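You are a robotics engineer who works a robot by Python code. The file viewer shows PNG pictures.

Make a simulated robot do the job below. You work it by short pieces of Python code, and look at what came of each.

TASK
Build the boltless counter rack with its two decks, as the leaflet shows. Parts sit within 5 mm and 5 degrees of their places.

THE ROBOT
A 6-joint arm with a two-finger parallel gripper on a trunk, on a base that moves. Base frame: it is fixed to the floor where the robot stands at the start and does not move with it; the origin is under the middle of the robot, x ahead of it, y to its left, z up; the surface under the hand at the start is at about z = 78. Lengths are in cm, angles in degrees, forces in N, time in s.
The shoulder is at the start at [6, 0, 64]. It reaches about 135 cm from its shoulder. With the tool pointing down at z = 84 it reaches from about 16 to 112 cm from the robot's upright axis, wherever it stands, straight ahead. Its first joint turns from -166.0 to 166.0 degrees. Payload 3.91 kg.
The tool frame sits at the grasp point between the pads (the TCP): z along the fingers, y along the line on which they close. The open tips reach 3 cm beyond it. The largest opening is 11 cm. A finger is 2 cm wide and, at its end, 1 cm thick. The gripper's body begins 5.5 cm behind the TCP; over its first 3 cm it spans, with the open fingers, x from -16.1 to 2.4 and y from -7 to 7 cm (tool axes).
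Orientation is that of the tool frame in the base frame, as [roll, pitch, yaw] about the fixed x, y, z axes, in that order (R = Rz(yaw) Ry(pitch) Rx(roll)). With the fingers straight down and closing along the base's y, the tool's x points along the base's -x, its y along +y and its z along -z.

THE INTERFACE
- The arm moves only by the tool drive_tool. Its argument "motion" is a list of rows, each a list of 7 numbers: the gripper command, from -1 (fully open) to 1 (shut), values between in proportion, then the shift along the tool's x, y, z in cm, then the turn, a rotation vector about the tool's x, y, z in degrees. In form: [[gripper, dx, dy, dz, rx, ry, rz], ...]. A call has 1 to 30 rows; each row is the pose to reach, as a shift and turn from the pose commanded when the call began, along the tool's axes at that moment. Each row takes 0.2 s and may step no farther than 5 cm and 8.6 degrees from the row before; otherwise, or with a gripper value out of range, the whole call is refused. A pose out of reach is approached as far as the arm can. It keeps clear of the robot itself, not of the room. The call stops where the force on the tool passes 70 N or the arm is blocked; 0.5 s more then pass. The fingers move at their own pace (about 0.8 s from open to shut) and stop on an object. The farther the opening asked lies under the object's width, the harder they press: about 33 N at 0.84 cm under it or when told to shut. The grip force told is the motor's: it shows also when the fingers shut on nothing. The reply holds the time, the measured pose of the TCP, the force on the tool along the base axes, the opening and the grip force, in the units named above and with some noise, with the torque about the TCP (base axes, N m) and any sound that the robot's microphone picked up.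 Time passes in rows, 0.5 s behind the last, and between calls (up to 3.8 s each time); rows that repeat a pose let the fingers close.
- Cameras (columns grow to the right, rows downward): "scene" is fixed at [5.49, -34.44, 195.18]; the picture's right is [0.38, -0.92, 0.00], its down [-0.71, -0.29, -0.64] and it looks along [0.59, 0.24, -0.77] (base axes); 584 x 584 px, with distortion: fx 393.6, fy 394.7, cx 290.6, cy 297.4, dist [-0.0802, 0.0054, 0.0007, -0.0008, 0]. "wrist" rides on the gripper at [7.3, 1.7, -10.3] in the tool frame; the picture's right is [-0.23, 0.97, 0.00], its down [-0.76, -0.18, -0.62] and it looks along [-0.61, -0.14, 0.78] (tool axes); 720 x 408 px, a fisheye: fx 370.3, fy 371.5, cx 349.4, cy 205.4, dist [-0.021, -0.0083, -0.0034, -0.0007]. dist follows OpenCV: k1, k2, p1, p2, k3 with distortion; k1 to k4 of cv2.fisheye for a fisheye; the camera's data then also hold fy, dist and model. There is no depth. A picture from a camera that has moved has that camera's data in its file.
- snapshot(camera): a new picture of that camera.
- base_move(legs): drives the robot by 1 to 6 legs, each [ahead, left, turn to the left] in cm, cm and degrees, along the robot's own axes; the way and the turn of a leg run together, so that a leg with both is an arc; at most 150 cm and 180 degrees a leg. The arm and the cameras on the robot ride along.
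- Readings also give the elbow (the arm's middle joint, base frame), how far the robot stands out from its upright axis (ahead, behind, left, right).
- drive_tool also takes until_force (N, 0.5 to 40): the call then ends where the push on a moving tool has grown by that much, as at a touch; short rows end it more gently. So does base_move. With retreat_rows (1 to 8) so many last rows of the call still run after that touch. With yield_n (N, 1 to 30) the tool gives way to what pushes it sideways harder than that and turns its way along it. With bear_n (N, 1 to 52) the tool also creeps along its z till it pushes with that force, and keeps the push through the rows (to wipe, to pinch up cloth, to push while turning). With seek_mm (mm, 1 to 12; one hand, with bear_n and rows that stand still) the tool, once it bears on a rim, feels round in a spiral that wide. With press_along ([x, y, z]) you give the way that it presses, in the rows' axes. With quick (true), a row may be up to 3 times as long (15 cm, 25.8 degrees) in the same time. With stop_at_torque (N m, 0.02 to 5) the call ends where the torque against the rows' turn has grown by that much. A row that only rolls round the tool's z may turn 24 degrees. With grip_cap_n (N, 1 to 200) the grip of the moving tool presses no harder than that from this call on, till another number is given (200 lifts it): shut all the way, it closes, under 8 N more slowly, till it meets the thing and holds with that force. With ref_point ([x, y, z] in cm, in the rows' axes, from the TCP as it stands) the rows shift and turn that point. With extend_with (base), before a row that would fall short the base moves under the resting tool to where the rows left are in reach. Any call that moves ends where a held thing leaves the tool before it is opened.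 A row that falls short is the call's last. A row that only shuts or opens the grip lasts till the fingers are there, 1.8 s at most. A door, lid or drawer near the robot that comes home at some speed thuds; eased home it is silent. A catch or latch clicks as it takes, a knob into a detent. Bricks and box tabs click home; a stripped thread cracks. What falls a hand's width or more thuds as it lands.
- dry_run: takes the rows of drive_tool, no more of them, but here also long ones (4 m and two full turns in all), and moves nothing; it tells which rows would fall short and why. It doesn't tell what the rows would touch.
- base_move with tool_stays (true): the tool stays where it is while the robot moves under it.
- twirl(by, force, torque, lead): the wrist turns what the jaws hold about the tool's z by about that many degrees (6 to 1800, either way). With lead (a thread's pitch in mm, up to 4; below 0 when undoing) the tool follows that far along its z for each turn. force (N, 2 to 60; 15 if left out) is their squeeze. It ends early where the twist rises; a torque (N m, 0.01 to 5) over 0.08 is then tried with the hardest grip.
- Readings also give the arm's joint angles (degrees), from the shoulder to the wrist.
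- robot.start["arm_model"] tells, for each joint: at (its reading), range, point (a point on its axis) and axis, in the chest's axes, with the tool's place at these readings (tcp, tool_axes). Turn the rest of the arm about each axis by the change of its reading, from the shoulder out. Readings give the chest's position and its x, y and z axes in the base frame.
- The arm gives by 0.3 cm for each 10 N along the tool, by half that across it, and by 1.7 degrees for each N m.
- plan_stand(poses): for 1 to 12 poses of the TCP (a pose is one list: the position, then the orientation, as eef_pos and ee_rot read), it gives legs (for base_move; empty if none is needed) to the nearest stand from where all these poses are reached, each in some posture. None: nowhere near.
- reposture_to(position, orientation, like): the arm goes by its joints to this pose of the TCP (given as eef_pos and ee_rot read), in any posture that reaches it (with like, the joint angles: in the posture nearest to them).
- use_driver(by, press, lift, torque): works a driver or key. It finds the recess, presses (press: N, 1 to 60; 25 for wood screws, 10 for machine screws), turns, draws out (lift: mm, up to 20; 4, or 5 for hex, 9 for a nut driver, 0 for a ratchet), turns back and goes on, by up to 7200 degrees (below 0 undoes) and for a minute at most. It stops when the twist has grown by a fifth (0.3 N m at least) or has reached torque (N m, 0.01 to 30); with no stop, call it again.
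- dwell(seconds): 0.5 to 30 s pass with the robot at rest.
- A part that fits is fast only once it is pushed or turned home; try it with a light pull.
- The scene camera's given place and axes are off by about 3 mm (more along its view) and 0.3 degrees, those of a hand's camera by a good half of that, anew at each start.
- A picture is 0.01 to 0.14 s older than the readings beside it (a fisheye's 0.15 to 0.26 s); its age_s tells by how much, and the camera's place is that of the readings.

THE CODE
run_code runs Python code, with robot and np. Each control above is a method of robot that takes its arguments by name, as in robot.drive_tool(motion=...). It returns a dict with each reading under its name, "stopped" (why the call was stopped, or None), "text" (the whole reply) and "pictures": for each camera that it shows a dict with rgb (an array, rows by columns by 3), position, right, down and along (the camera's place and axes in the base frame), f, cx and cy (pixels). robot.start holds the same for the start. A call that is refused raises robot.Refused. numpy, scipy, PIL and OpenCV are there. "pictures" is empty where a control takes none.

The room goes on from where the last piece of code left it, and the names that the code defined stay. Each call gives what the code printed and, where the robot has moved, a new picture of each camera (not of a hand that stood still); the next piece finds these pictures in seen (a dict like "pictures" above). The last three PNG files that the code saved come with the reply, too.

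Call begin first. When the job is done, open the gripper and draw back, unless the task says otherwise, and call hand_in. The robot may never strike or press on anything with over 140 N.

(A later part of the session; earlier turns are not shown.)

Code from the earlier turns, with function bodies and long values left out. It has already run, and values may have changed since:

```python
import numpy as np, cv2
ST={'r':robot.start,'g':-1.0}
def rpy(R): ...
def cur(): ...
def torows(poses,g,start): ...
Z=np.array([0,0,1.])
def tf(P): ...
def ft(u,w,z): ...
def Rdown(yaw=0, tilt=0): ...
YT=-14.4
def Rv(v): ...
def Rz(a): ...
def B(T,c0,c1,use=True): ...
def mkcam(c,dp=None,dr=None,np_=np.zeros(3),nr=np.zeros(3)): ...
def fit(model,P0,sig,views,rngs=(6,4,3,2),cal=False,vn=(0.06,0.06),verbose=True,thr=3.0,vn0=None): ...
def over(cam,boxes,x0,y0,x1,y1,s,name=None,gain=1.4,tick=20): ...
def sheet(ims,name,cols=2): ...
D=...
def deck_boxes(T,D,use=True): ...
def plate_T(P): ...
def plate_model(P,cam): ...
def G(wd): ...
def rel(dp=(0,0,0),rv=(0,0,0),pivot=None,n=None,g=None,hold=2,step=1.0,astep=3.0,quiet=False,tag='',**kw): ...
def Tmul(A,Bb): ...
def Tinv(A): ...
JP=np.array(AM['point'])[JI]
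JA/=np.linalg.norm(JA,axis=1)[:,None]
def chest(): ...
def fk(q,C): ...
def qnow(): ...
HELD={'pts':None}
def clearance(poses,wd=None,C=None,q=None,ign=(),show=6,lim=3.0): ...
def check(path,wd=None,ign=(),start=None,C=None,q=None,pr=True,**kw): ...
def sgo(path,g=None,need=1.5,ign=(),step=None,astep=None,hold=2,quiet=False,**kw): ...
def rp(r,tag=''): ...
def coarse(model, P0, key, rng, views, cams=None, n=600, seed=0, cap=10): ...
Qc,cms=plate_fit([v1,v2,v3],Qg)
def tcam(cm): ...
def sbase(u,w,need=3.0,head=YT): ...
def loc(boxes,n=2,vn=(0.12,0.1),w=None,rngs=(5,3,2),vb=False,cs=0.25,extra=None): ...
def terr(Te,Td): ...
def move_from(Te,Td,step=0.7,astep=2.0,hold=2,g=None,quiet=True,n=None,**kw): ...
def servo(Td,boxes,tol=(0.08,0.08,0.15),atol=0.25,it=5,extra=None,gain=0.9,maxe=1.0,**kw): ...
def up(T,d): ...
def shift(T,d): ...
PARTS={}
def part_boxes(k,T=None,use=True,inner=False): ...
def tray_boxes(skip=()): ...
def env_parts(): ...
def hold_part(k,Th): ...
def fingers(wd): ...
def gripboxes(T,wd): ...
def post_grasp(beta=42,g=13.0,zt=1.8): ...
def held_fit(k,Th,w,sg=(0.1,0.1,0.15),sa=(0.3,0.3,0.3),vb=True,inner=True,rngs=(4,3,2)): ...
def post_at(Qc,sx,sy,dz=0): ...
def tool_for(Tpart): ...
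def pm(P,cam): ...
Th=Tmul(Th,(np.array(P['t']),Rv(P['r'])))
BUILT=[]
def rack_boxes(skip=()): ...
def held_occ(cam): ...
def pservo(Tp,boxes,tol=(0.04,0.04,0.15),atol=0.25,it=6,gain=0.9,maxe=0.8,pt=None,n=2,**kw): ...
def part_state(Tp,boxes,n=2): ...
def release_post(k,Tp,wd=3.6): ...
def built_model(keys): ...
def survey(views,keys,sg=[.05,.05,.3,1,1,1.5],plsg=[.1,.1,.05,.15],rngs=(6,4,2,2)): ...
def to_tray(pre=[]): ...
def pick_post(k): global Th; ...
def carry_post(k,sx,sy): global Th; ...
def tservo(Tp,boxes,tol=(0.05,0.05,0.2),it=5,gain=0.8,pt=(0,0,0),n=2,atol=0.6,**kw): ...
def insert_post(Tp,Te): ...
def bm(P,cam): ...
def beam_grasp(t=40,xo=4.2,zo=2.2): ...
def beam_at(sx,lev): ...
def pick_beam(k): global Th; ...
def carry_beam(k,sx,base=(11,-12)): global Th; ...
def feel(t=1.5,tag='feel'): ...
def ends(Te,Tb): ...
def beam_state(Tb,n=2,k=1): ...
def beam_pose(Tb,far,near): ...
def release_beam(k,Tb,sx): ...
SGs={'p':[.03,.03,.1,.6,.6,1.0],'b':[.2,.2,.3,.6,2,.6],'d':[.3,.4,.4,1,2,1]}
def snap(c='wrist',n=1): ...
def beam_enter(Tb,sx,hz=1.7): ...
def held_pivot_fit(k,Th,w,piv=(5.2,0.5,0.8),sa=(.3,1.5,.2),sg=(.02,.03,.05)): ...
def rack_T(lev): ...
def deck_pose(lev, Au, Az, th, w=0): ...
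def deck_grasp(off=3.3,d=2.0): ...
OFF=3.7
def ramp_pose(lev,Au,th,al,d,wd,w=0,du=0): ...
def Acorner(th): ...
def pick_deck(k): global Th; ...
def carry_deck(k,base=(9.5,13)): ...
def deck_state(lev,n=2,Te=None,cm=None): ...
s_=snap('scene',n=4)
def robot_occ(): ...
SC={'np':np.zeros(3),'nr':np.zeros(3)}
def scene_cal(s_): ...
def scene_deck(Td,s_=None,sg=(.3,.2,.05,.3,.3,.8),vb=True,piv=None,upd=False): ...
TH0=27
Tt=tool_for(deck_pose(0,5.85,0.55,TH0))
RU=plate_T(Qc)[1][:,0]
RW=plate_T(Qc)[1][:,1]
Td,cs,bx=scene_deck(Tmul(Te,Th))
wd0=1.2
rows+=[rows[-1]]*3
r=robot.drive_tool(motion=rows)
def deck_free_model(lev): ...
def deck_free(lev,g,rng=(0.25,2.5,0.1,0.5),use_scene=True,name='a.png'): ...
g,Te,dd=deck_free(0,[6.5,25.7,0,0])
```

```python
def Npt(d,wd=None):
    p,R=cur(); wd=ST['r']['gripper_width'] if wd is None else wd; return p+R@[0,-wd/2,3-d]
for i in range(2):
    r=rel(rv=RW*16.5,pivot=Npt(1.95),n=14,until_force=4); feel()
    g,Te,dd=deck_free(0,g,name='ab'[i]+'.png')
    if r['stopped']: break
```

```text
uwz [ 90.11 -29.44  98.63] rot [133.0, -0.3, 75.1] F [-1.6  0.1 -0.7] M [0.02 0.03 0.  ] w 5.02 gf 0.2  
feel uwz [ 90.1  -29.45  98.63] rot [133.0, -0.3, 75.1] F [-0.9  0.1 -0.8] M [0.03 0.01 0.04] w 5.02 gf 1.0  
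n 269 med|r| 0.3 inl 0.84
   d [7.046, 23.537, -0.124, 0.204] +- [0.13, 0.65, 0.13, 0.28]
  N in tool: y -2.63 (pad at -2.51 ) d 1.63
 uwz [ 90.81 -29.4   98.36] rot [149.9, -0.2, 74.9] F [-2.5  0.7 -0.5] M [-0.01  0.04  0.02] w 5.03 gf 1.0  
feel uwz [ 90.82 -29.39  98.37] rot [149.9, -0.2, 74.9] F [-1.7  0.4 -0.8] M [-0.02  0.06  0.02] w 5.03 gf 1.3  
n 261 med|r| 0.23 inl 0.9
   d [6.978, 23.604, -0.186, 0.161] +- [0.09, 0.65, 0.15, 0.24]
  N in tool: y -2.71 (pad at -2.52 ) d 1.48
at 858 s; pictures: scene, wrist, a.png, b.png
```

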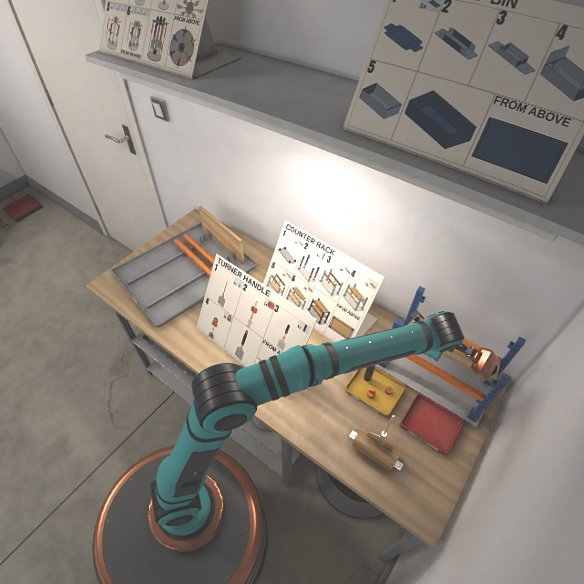

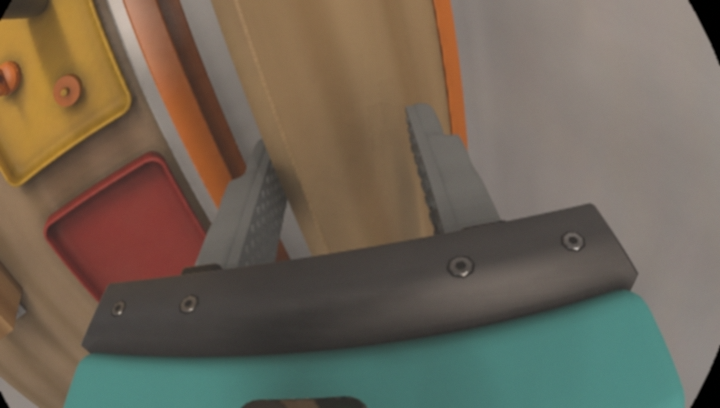

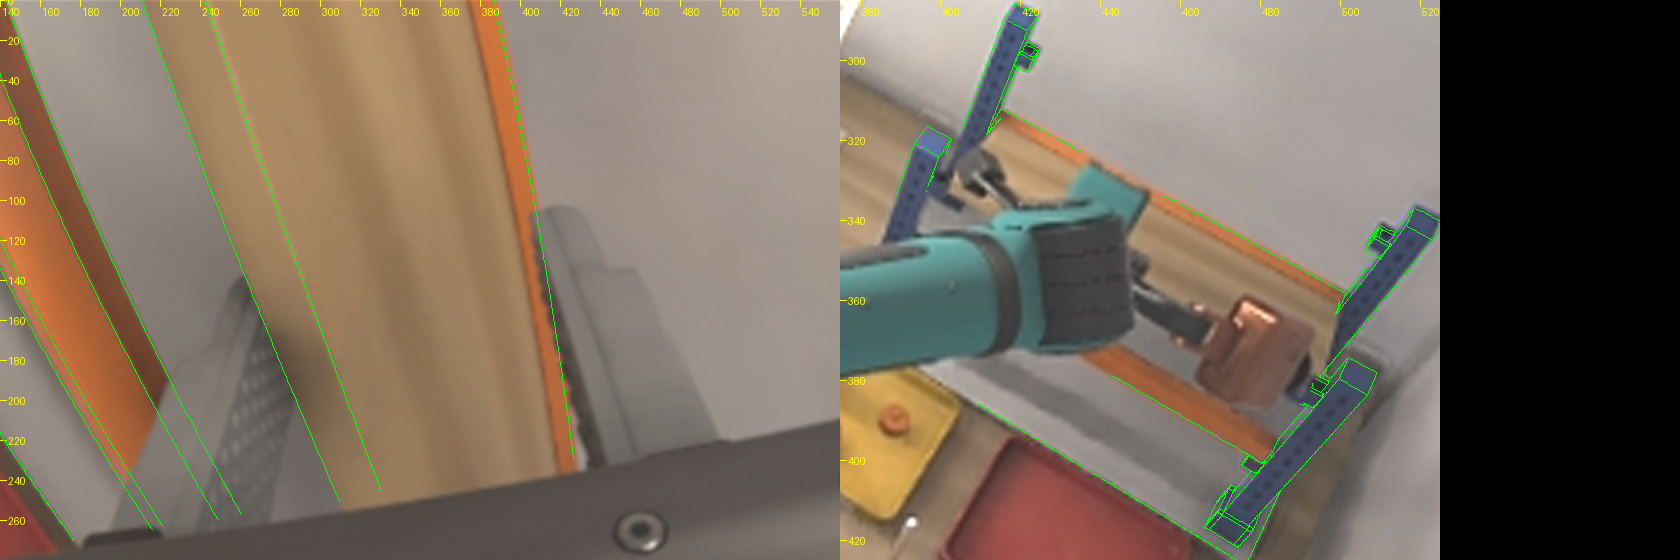

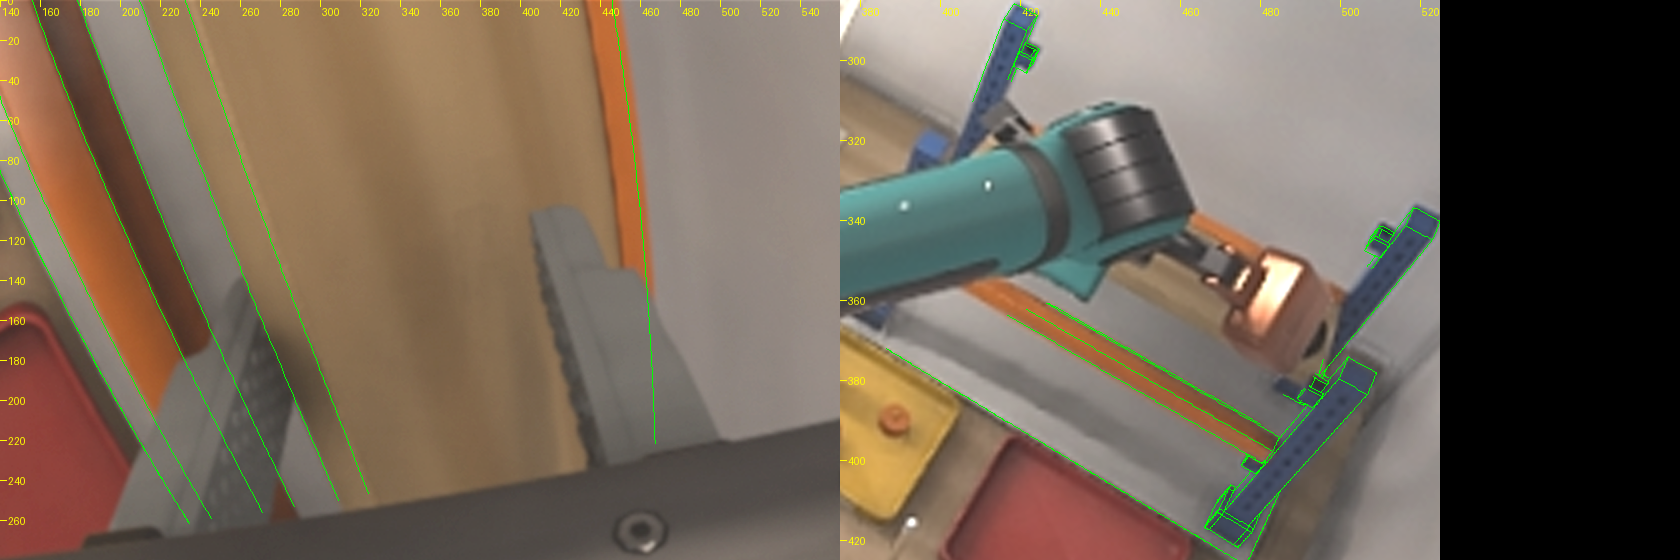

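```python
def deck_free_model(lev):
    def m(P,cam):
        gap,th,w,yaw,lean=P['d']; T=deck_pose(lev,Acorner(th)+lean-gap-0.03,0,th,w); T=(T[0],Rz(yaw)@T[1]); out=plate_model(Qc,None)
        for k in BUILT:
            Tk=PARTS[k]; rear=(Tk[0]-plate_T(Qc)[0])@RU>3; hh=(D['k1'] if lev==0 else D['k2'])
            if rear and k[0]=='b': Tk=shift(Tk,RU*lean*(Tk[0][2]-79)/hh)
            if rear and k[0]=='p': Tk=(Tk[0],Rv(RW*np.degrees(lean/hh))@Tk[1])
            out=out+part_boxes(k,Tk,inner=True)
        return out+deck_boxes(T,D)
    m.percam=False; return m
def deck_free(lev,g,rng=(0.1,2.0,0.05,0.4,0.15),name='a.png'):
    w=snap(n=2); s_=scene_cal(snap('scene',n=3)); occ=robot_occ(); m0=deck_free_model(lev)
    def m(P,cam): return m0(P,cam)+(occ if cam['model']!='fisheye' else [])
    P,sc=coarse(m,{'d':np.array(g,float)},'d',rng,[w,s_],n=250)
    P,cms,x=fit(m,P,{'d':[.15,1,.15,.5,.15]},[w,s_],rngs=(3,2,1.5),vn=(0.1,0.1),thr=2)
    T=cms[0]['T']; gap,th,_,_,lean=P['d']; au=Acorner(th)+lean-gap; N=np.array([au-13.4*np.cos(np.radians(th)),OFF,13.4*np.sin(np.radians(th))]); Nw=Tmul(rack_T(lev),(N,np.eye(3)))[0]
    Nt=T[1].T@(Nw-T[0]); tip=Tmul(Tinv(rack_T(lev)),Tmul(T,(np.array([0,-w['wd']/2,3]),np.eye(3))))[0]
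    print('  A',round(au,2),'N',N,' N in tool: y',round(Nt[1],2),'(pad at',round(-w['wd']/2,2),') d',round(3-Nt[2],2),'tip',tip)
    sheet([over(cms[0],m0(P,None),140,0,560,280,1.9,gain=1.2),over(cms[1],m(P,cms[1]),375,285,525,425,3.8,gain=1.1)],name)
    return P['d'],T,3-Nt[2]
def ramp_step(a,b,lev=0,n=12,uf=4):
    pa=[ramp_pose(lev,*(np.array(a)+(np.array(b)-np.array(a))*t)) for t in np.linspace(0,1,n+1)]
    poses=pa[1:]+[pa[-1]]*2
    r=robot.drive_tool(motion=torows(poses,ST['g'],pa[0]),until_force=uf); ST['r']=r; rp(r); return r
g,Te,dd=deck_free(0,[0,25,0,0,0.25],name='a.png')
r=ramp_step((6.6,24.8,60,1.8,5),(6.65,18,60,1.3,5)); feel()
g,Te,dd=deck_free(0,[0.05,18,0,0,0.2],name='b.png')
```

```text
n 279 med|r| 0.2 inl 0.87
   d [-0.198, 24.537, -0.04, 0.05, 0.311] +- [0.09, 0.63, 0.15, 0.22, 0.06]
  A 6.86 N [-5.33  3.7   5.56]  N in tool: y -2.62 (pad at -2.52 ) d 1.67 tip [-4.4   3.61  4.18]
 uwz [ 90.01 -29.44  97.12] rot [149.9, -0.2, 74.9] F [-1.1 -0.5 -1.3] M [-0.03  0.01 -0.01] w 5.03 gf 1.3  
feel uwz [ 90.03 -29.49  97.16] rot [149.9, -0.2, 74.9] F [-2.3 -0.2 -0.8] M [0.02 0.03 0.04] w 5.02 gf 1.3  
n 293 med|r| 0.22 inl 0.91
   d [-0.165, 17.58, -0.053, 0.005, 0.247] +- [0.08, 0.59, 0.15, 0.22, 0.06]
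  A 6.9 N [-5.87  3.7   4.05]  N in tool: y -2.57 (pad at -2.51 ) d 1.22 tip [-5.21  3.64  3.02]
at 864 s; pictures: scene, wrist, a.png, b.png
```

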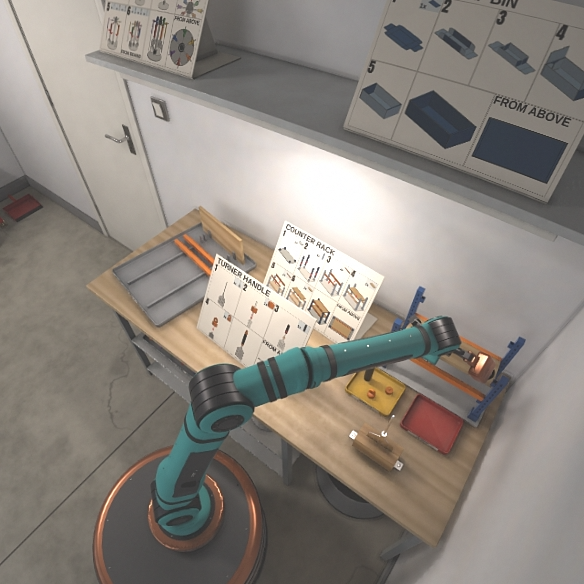

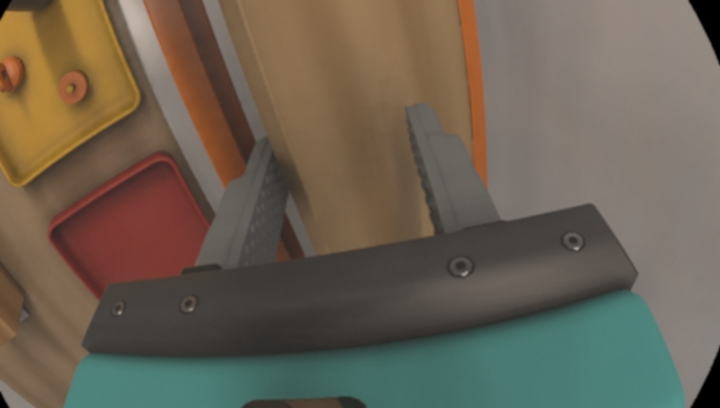

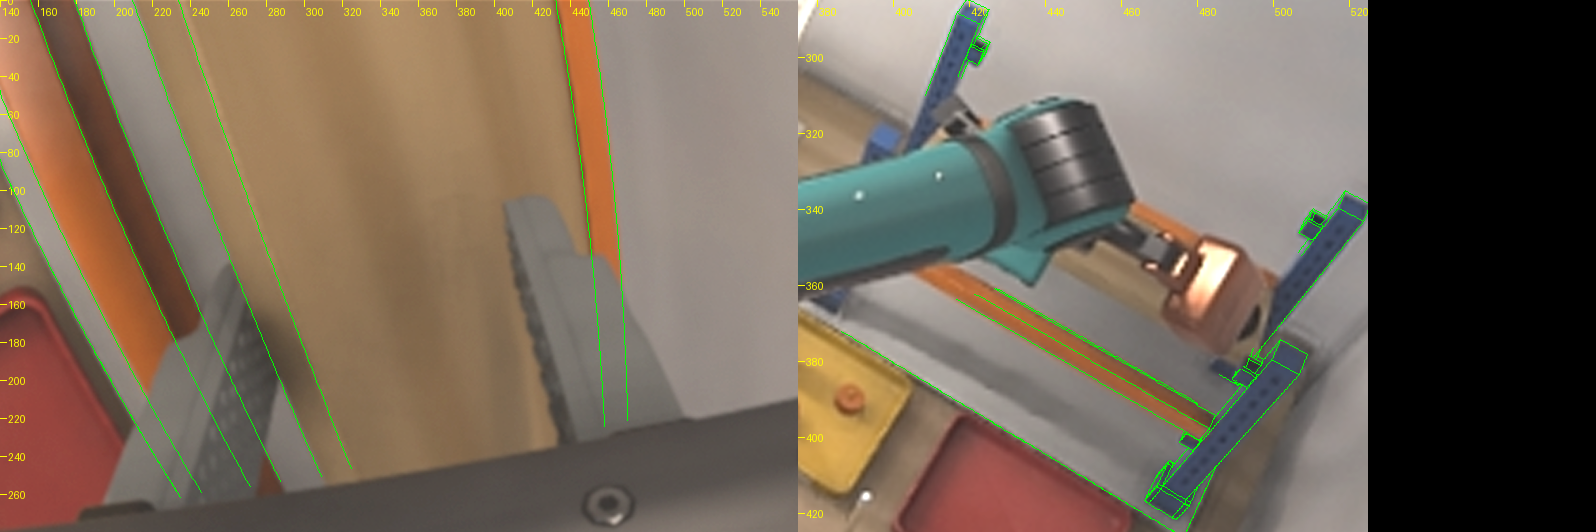

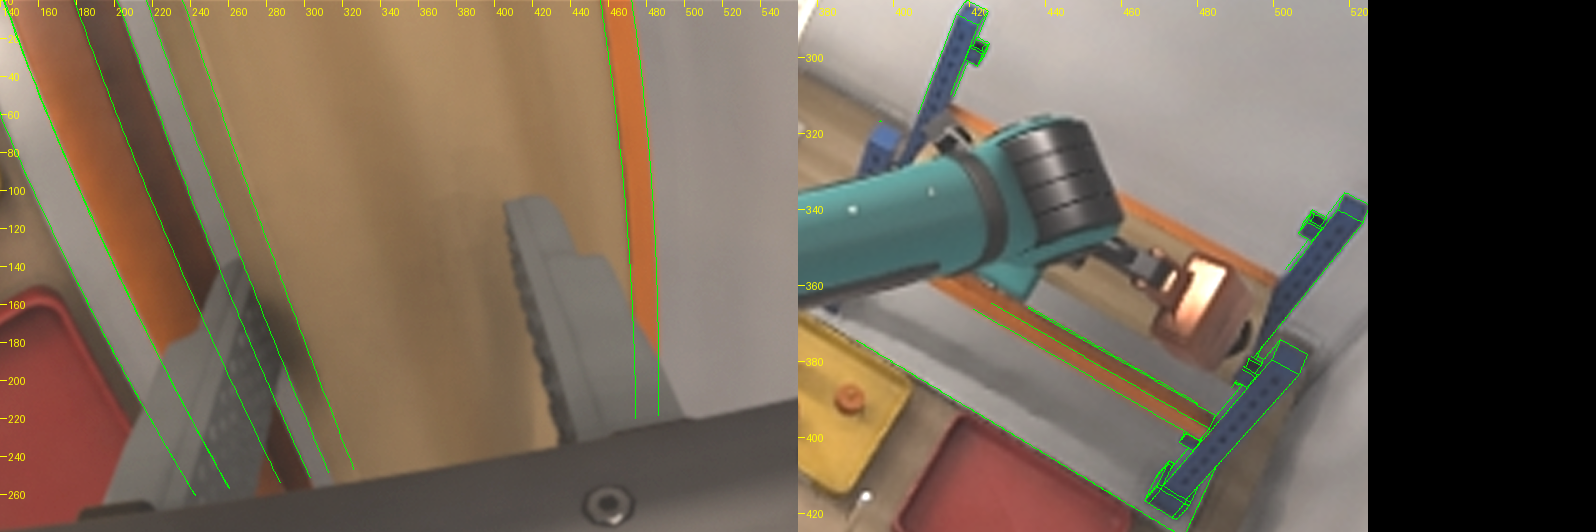

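```python
import inspect
r=ramp_step((6.65,18,60,1.3,5),(6.7,12.5,60,0.9,5))
x,T,d=deck_free(0,[0,12.5,0,0,0.2]); print(x); feel()
```

```text
uwz [ 89.46 -29.47  96.32] rot [149.9, -0.2, 74.9] F [-1.2 -0.  -1.1] M [ 0.   -0.01 -0.01] w 5.04 gf 1.0  
n 307 med|r| 0.2 inl 0.9
   d [-0.057, 11.667, -0.057, -0.327, 0.276] +- [0.05, 0.58, 0.15, 0.28, 0.05]
  A 6.94 N [-6.18  3.7   2.71]  N in tool: y -2.6 (pad at -2.52 ) d 0.74 tip [-5.75  3.56  2.11]
[-0.06 11.67 -0.06 -0.33  0.28]
feel uwz [ 89.45 -29.46  96.32] rot [149.9, -0.2, 74.9] F [-1.9 -0.2 -1.2] M [-0.02  0.07  0.04] w 5.02 gf 1.1
at 870 s; pictures: scene, wrist, a.png
```

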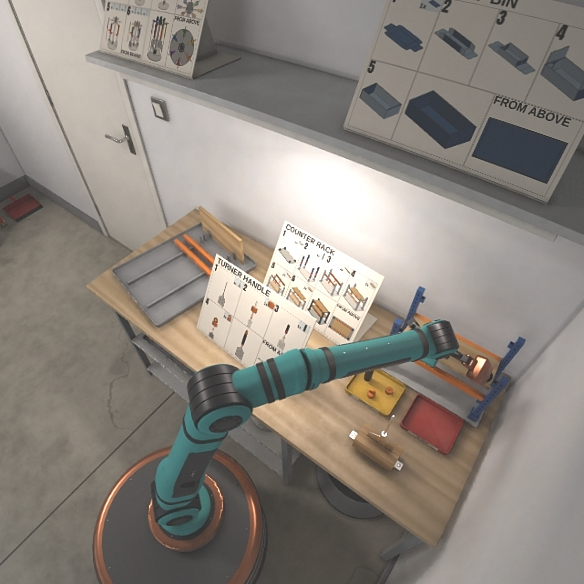

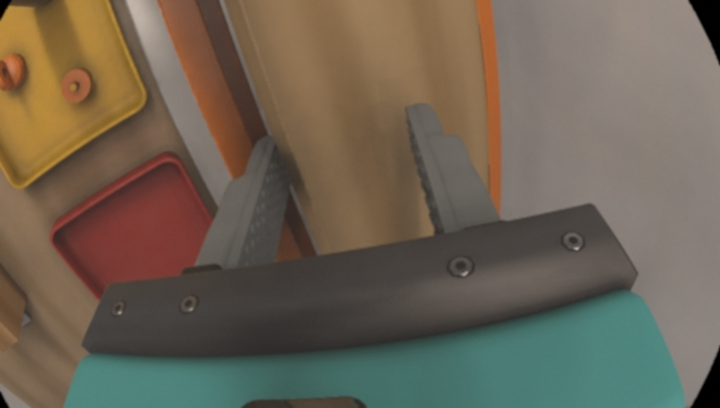

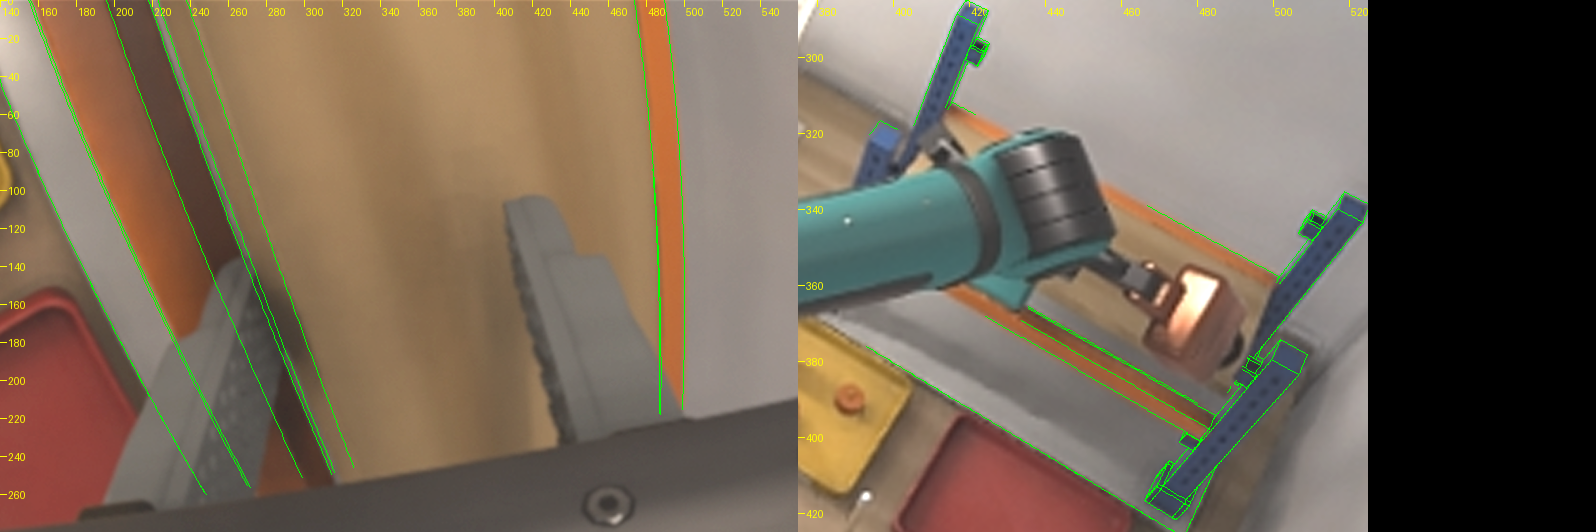

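```python
r=rel(-RU*0.45+Z*-0.15,n=10,until_force=4)
r=rel(-RU*0.7,n=10,until_force=4); print(r['text'][-300:])
x,T,d=deck_free(0,[0.2,0.5,0,0,0.1],rng=(0.15,1.5,0.05,0.4,0.15)); print(x); feel()
```

```text
uwz [ 89.12 -29.32  96.24] rot [149.9, -0.2, 74.9] F [-1.1  0.1 -1.5] M [-0.01  0.06  0.  ] w 5.05 gf 1.3  
 uwz [ 88.46 -29.43  96.27] rot [149.8, -0.1, 74.8] F [-0.2 -0.3  0.3] M [-0.01 -0.   -0.01] w 5.01 gf 0.2  
nts allow a turn about the tool's z of: [120.0, -220.0]
robot x, y, heading: [12.82, 11.57, -15.1]
stands out: [83.9, 30.5, 30.5, 59.1]
chest position: [18.8, 9.58, 63.93]
chest axes: [[0.9661, -0.2581, -0.0038], [0.2581, 0.9661, 0.0019], [0.0032, -0.0029, 1.0]]
stops so far: 1, the hardest at 112 N
n 294 med|r| 0.18 inl 0.91
   d [-0.046, -1.329, 0.025, 0.045, -0.055] +- [0.04, 0.83, 0.15, 0.19, 0.05]
  A 6.87 N [-6.53  3.7  -0.31]  N in tool: y -3.4 (pad at -2.5 ) d -2.13 tip [-6.82  3.57  1.98]
[-0.05 -1.33  0.02  0.04 -0.05]
feel uwz [ 88.46 -29.43  96.27] rot [149.8, -0.1, 74.8] F [-0.1  0.1  0.1] M [ 0.03 -0.    0.01] w 5.01 gf 0.1
at 877 s; pictures: scene, wrist, a.png
```

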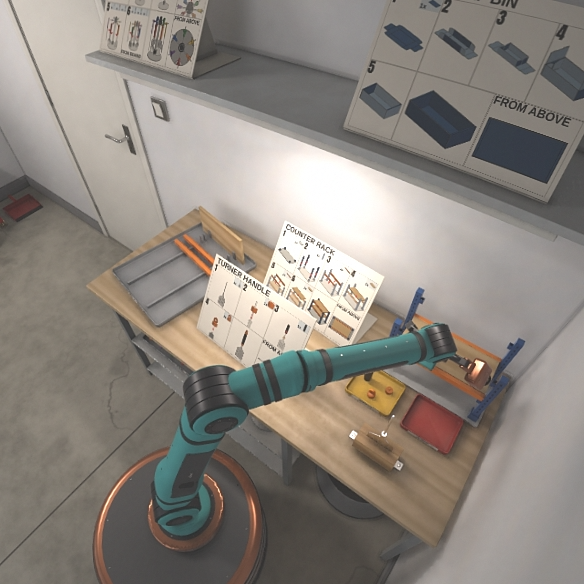

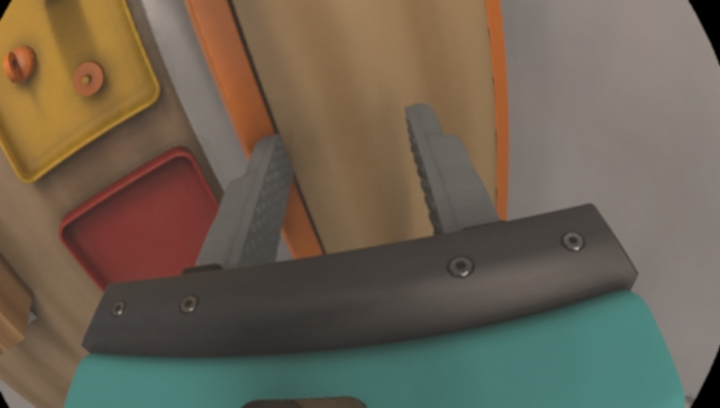

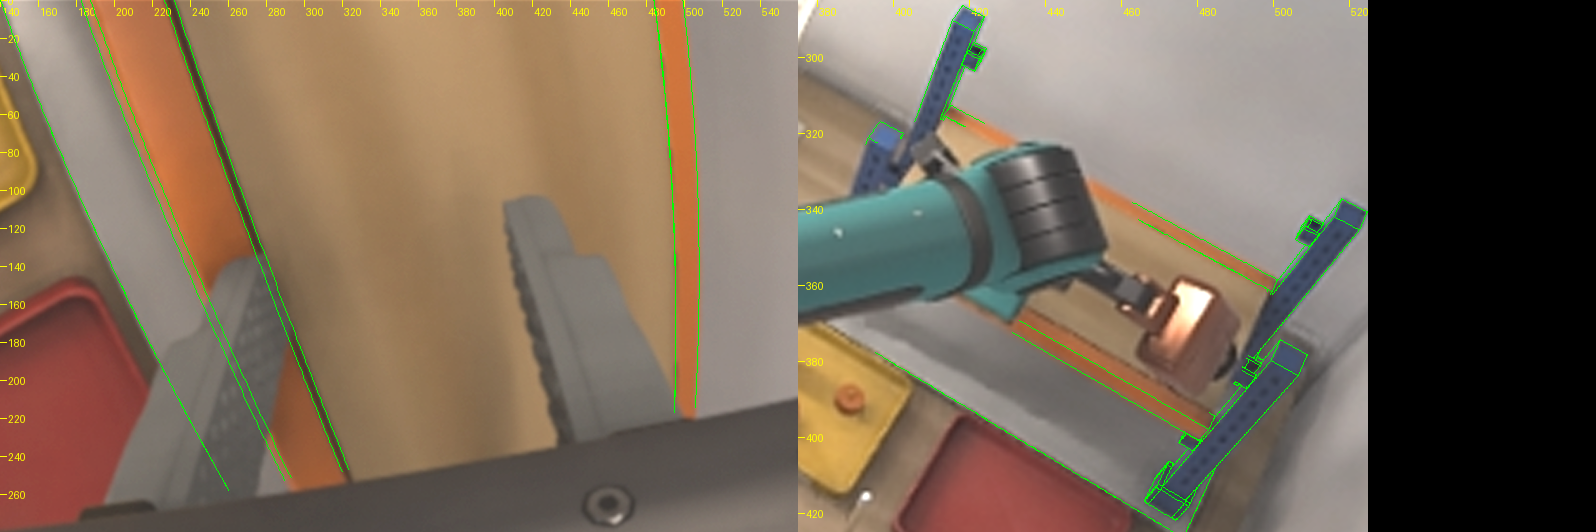

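```python
PARTS['d0']=deck_pose(0,6.8,0,0); BUILT.append('d0'); hold_part(None,None)
p,R=cur()
r=rel(Z*3-RU*1.0,step=0.6,until_force=4)
p,R=cur()
sgo([(p+Z*12-RU*3,R)],need=0.8)
v1=[snap(n=3)]
print(SGs)
crop_=snap('scene',n=3)
P,cms,bx=survey([v1[0],scene_cal(crop_)],['d0'],sg=[.3,.3,.2,1,1,1])
sheet([over(cms[0],bx,0,0,720,408,1.5,gain=1.1)],'a.png')
```

```text
uwz [ 87.38 -29.39  99.22] rot [149.9, -0.1, 74.8] F [-0.3  0.5  0.3] M [ 0.03 -0.   -0.01] w 5.01 gf 0.1  
 uwz [ 84.55 -29.39 111.09] rot [149.8, 0.0, 74.8] F [-0.6  0.6  0.7] M [-0.01  0.01  0.01] w 5.01 gf 0.1  
{'p': [0.03, 0.03, 0.1, 0.6, 0.6, 1.0], 'b': [0.2, 0.2, 0.3, 0.6, 2, 0.6], 'd': [0.3, 0.4, 0.4, 1, 2, 1]}
n 536 med|r| 0.22 inl 0.85
   pl [94.53, -33.077, 78.979, -0.52] +- [0.03, 0.06, 0.05, 0.12]
   d0 [-0.002, -0.022, 0.056, -0.045, 0.162, -0.004] +- [0.04, 0.1, 0.09, 0.5, 0.38, 0.19]
at 881 s; pictures: scene, wrist
```

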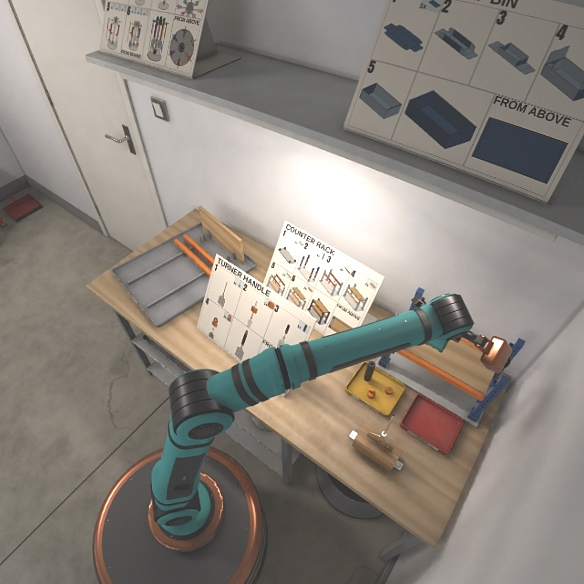

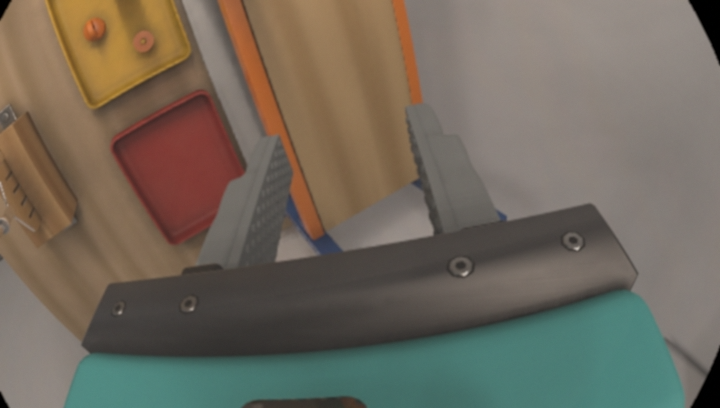

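```python
sgo([(ft(78,-20,116),Rdown(YT,0))],need=0.8,g=G(8))
v2=snap(n=3)
sgo([(ft(76,-33,112),Rdown(YT,10))],need=0.8)
v3=snap(n=3)
s_=scene_cal(snap('scene',n=3))
P,cms,bx=survey([v1[0],v2,v3],['p0','p1','p2','p3','b0','b1','d0'],sg=SGs)
sheet([over(cms[1],bx,100,0,620,300,2,gain=1.1),over(cms[2],bx,100,0,620,300,2,gain=1.1)],'a.png')
```

```text
uwz [ 77.89 -20.05 116.12] rot [179.8, 0.0, 165.9] F [ 0.2  0.1 -0.2] M [-0.06  0.02 -0.03] w 8.0 gf 0.1  
 uwz [ 75.88 -33.21 111.85] rot [-179.8, 10.2, 165.5] F [ 0.1 -0.5  0. ] M [-0.01 -0.    0.01] w 8.0 gf 0.0  
n 1336 med|r| 0.24 inl 0.86
   pl [94.515, -33.07, 78.962, -0.512] +- [0.04, 0.03, 0.04, 0.07]
   p0 [0.006, -0.002, -0.02, -0.029, 0.003, 0.549] +- [0.03, 0.03, 0.06, 0.1, 0.15, 0.53]
   p1 [-0.001, -0.011, -0.007, 0.089, -0.066, -0.072] +- [0.03, 0.03, 0.09, 0.24, 0.54, 0.93]
   p2 [0.001, -0.001, -0.0, 0.065, 0.094, -0.108] +- [0.03, 0.03, 0.1, 0.33, 0.49, 0.97]
   p3 [0.011, 0.005, -0.027, -0.321, 0.11, 0.499] +- [0.03, 0.03, 0.07, 0.26, 0.19, 0.73]
   b0 [0.039, 0.082, -0.006, -0.068, -1.982, -0.096] +- [0.04, 0.04, 0.06, 0.27, 0.62, 0.14]
   b1 [-0.105, -0.131, -0.028, 0.04, 0.364, -0.029] +- [0.11, 0.06, 0.11, 0.4, 1.22, 0.41]
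   d0 [-0.031, 0.088, 0.046, -0.094, 0.342, -0.031] +- [0.04, 0.03, 0.05, 0.23, 0.2, 0.14]
at 888 s; pictures: scene, wrist
```

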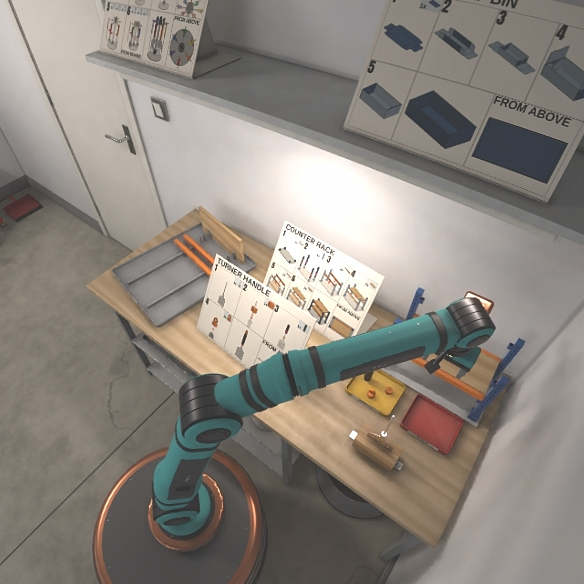

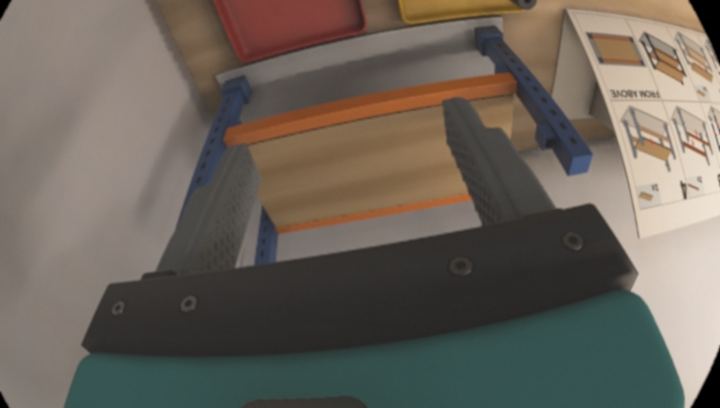

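```python
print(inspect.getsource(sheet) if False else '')
to_tray()
pick_beam('b2'); print(Th)
```

```text
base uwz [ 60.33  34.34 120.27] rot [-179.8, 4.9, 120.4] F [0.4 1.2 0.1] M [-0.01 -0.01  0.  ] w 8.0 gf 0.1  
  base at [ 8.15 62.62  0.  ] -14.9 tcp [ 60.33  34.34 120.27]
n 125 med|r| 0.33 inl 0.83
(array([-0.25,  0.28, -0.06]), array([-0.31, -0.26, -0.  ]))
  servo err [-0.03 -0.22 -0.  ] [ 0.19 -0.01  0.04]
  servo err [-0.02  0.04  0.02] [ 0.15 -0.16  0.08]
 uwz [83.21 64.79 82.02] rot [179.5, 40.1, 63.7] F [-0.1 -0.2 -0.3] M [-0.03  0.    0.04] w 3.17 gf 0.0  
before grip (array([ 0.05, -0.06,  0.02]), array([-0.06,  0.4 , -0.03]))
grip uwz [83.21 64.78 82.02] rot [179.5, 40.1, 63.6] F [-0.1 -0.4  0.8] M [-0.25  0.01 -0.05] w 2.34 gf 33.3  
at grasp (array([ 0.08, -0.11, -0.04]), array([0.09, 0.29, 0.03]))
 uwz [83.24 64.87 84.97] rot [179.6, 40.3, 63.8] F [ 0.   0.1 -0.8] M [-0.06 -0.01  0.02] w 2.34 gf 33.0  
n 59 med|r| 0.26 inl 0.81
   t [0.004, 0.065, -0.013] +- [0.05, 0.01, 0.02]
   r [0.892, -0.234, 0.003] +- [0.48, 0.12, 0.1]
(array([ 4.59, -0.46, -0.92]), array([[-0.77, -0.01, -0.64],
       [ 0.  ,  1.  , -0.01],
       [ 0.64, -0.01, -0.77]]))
at 913 s; pictures: scene, wrist, a.png
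```

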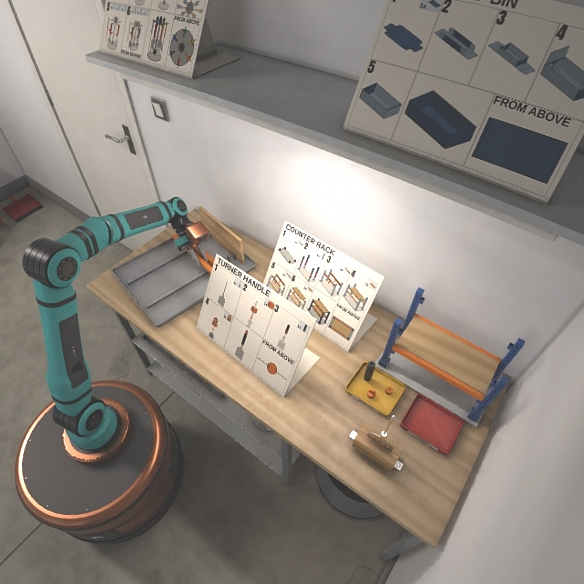

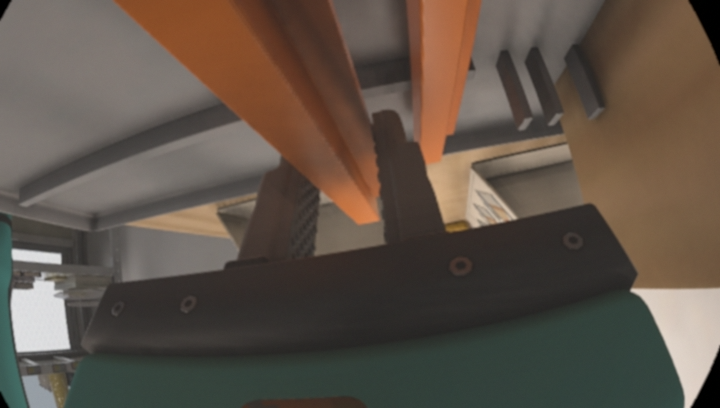

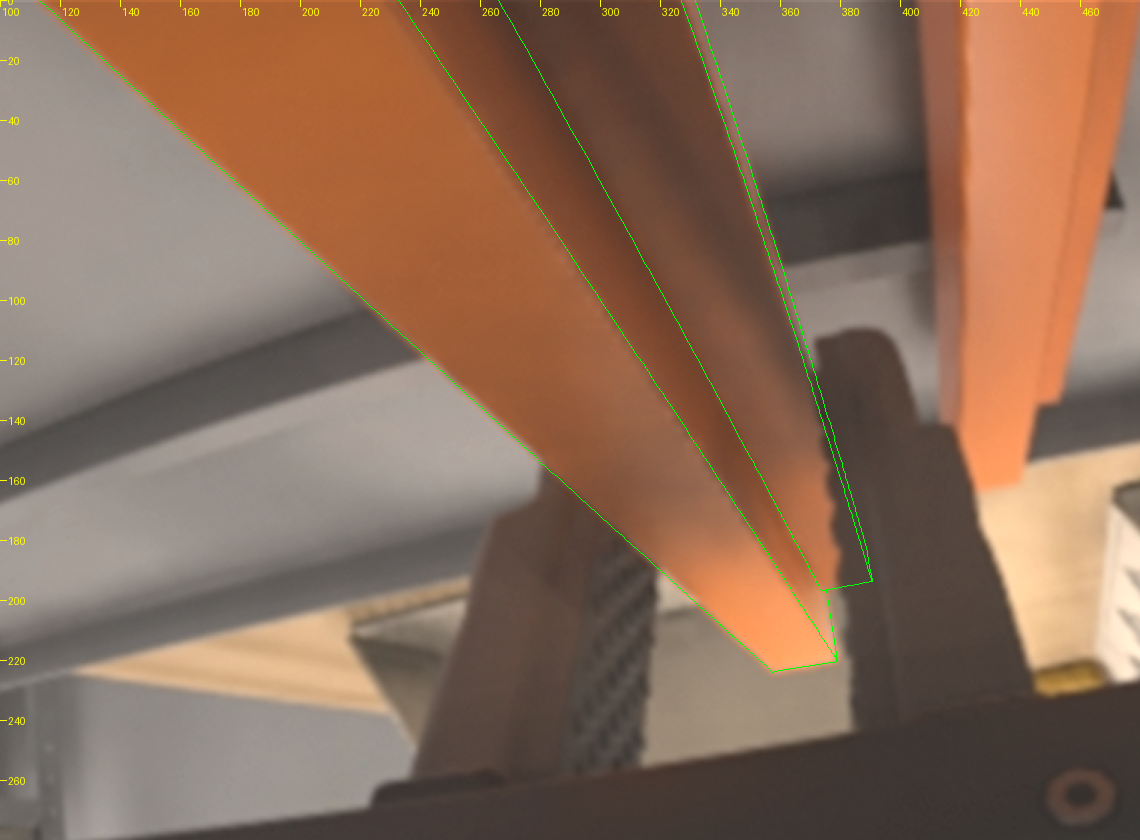

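```python
sx=1; carry_beam('b2',sx,base=(12.5,-18.5))
Tb=beam_at(sx,1); Tt=tool_for(Tb); print(tf(Tt[0]),rpy(Tt[1]), tf(cur()[0]))
path=[(ft(72,-28,116),Tt[1]), shift(Tt,ft(-7*sx,0,9)), shift(Tt,ft(-6*sx,0,4)), shift(Tt,ft(-5*sx,0,2))]
print(check(path))
print(check(path+[shift(Tt,ft(0,0,2))]))
```

```text
uwz [ 62.05  67.87 118.02] rot [-179.5, 40.0, -104.4] F [ 0.3 -0.  -1.4] M [ 0.04 -0.01 -0.05] w 2.34 gf 32.8  
n 58 med|r| 0.19 inl 0.81
   t [-0.0, 0.003, -0.017] +- [0.03, 0.01, 0.02]
   r [-0.149, 0.047, 0.008] +- [0.38, 0.11, 0.09]
base uwz [ 65.32 -14.03 117.93] rot [-179.3, 40.1, -105.7] F [ 0.2  0.  -0.9] M [0.07 0.02 0.01] w 2.34 gf 33.1  
  base at [ 11.05 -18.46   0.  ] -16.3 tcp [ 65.32 -14.03 117.93]
[101.65 -29.01 102.4 ] [-179.43   39.85 -104.54] [ 65.32 -14.03 117.93]
  chk n 25 {'min': 3.3, 'near': [], 'marg': 8.3, 'err': 0.0, 'jump': 2.7, 'q': array([  14.52,   23.62,   67.27,   38.71,   99.13, -103.19]), 'j5min': 99}
{'min': 3.3, 'near': [], 'marg': 8.3, 'err': 0.0, 'jump': 2.7, 'q': array([  14.52,   23.62,   67.27,   38.71,   99.13, -103.19]), 'j5min': 99}
  chk n 28 {'min': 0.1, 'near': [(0.1, 'held', 'part_p1_0', 27), (0.1, 'held', 'part_p2_0', 26), (1.0, 'held', 'part_p1_2', 27), (1.0, 'held', 'part_p2_2', 27), (1.4, 'body', 'backwall', 27), (2.8, 'wrist', 'backwall', 27)], 'marg': 8.3, 'err': 0.0, 'jump': 3.2, 'q': array([  13.59,   29.36,   58.32,   39.19,  101.04, -100.41]), 'j5min': 99}
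{'min': 0.1, 'near': [(0.1, 'held', 'part_p1_0', 27), (0.1, 'held', 'part_p2_0', 26), (1.0, 'held', 'part_p1_2', 27), (1.0, 'held', 'part_p2_2', 27), (1.4, 'body', 'backwall', 27), (2.8, 'wrist', 'backwall', 27)], 'marg': 8.3, 'err': 0.0, 'jump': 3.2, 'q': array([  13.59,   29.36,   58.32,   39.19,  101.04, -100.41]), 'j5min': 99}
at 934 s; pictures: scene, wrist
```

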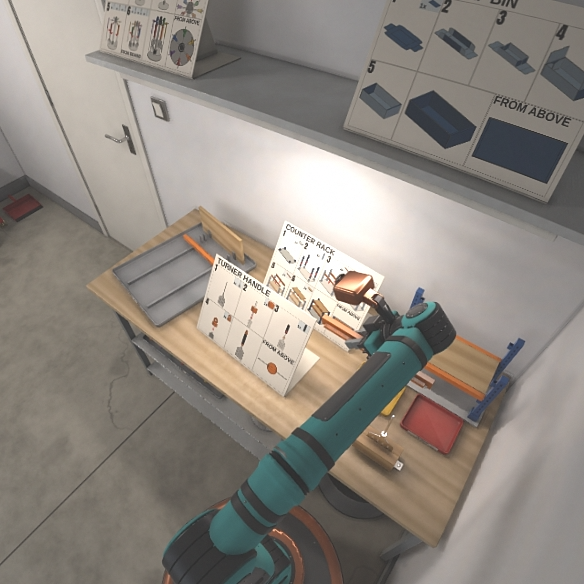

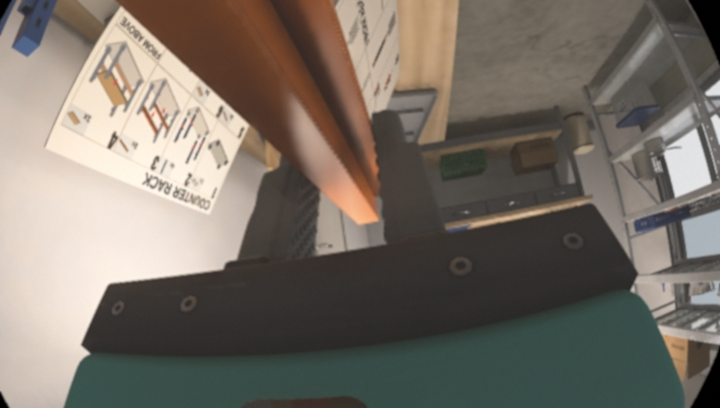

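```python
sgo(path[:2],need=1.0)
Te,cm,f,nn=beam_state(Tb)
r=move_from(Te,shift(Tt,ft(-5*sx,0,2)),until_force=5,quiet=False)
Te,cm,f,nn=beam_state(Tb)
over(cm,rack_boxes()+part_boxes('b2',Tmul(Te,HELD['T']),inner=True),100,0,560,280,2.6,'a.png',gain=1.2)
```

```text
uwz [ 94.58 -28.98 111.26] rot [-179.4, 39.8, -104.1] F [ 0.5  0.2 -1.3] M [0.01 0.02 0.01] w 2.34 gf 33.2  
  far [-7.06  0.16  8.89] near [-6.93  0.16  8.95] roll -0.19
 uwz [ 96.61 -29.1  104.54] rot [-179.5, 39.9, -104.8] F [ 0.1 -0.2 -2. ] M [0.06 0.01 0.03] w 2.34 gf 32.6  
  far [-4.91 -0.27  2.11] near [-5.02 -0.27  2.07] roll 0.03
at 943 s; pictures: scene, wrist, a.png
```

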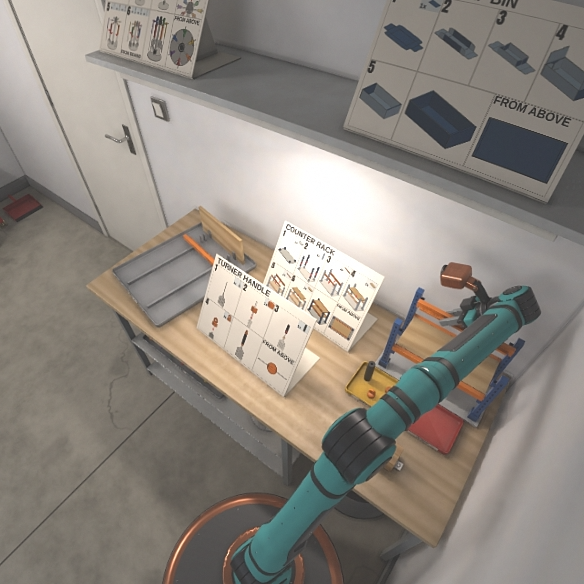

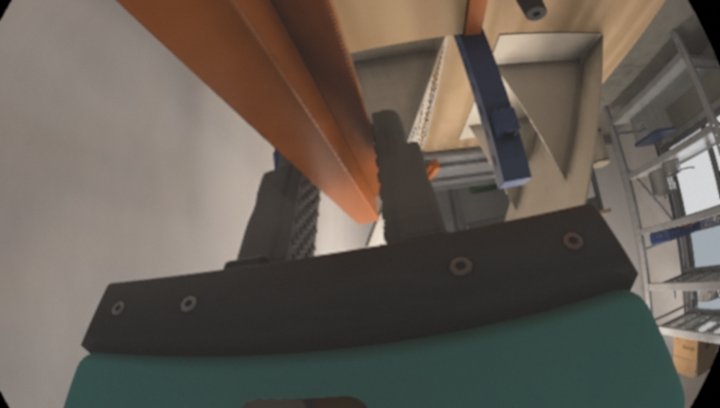

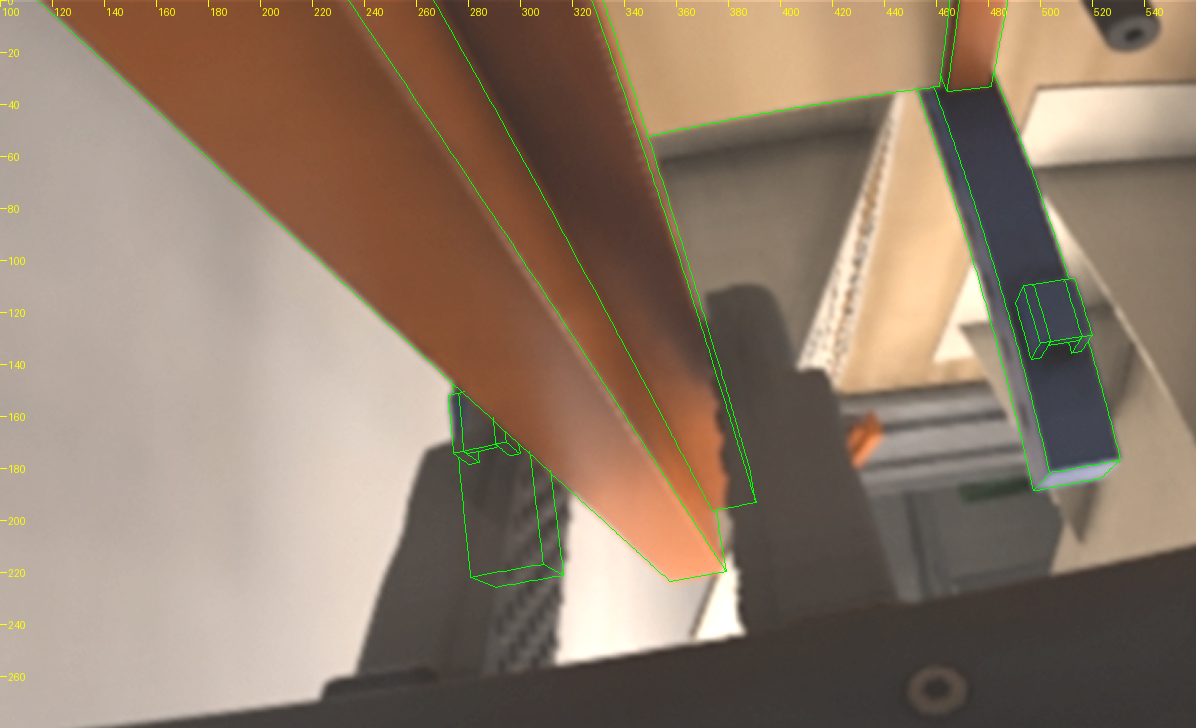

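```python
r,Te,cm,f,nn,F=beam_enter(Tb,sx)
over(cm,rack_boxes()+part_boxes('b2',Tmul(Te,HELD['T']),inner=True),100,0,560,280,2.6,'a.png',gain=1.2)
```

```text
far [-4.9  -0.33  2.15] near [-5.01 -0.33  2.1 ] roll 0.02
[(0.5, 'held', 'part_p1_0', 1), (0.7, 'held', 'part_p1_2', 1), (1.1, 'held', 'part_p2_0', 1), (1.7, 'held', 'part_p2_2', 1), (2.6, 'body', 'backwall', 1)]
  far [-3.02 -0.43  1.6 ] near [-4.4  -0.39  1.76] roll 0.04
  far [ 0.08 -0.57  1.72] near [-2.71 -0.42  1.76] roll 0.13
 uwz [100.67 -28.23 103.98] rot [-179.8, 39.9, -110.1] F [ 0.8 -0.4 -1.9] M [ 0.01  0.04 -0.01] w 2.34 gf 33.0  
  far [0.19 0.29 1.71] near [-2.66  0.46  1.75] roll 0.29
feel uwz [100.67 -28.22 103.99] rot [-179.8, 40.0, -110.1] F [ 0.1 -0.6 -1.6] M [ 0.07 -0.04  0.01] w 2.34 gf 32.8  
Traceback (most recent call last):
  File "code101", line 1, in <module>
    r,Te,cm,f,nn,F=beam_enter(Tb,sx)
                   ~~~~~~~~~~^^^^^^^
  File "code77", line 16, in beam_enter
    assert r['stopped'] or abs(F[1])>0.8
           ^^^^^^^^^^^^^^^^^^^^^^^^^^^^^
AssertionError
at 954 s; pictures: scene, wrist
```

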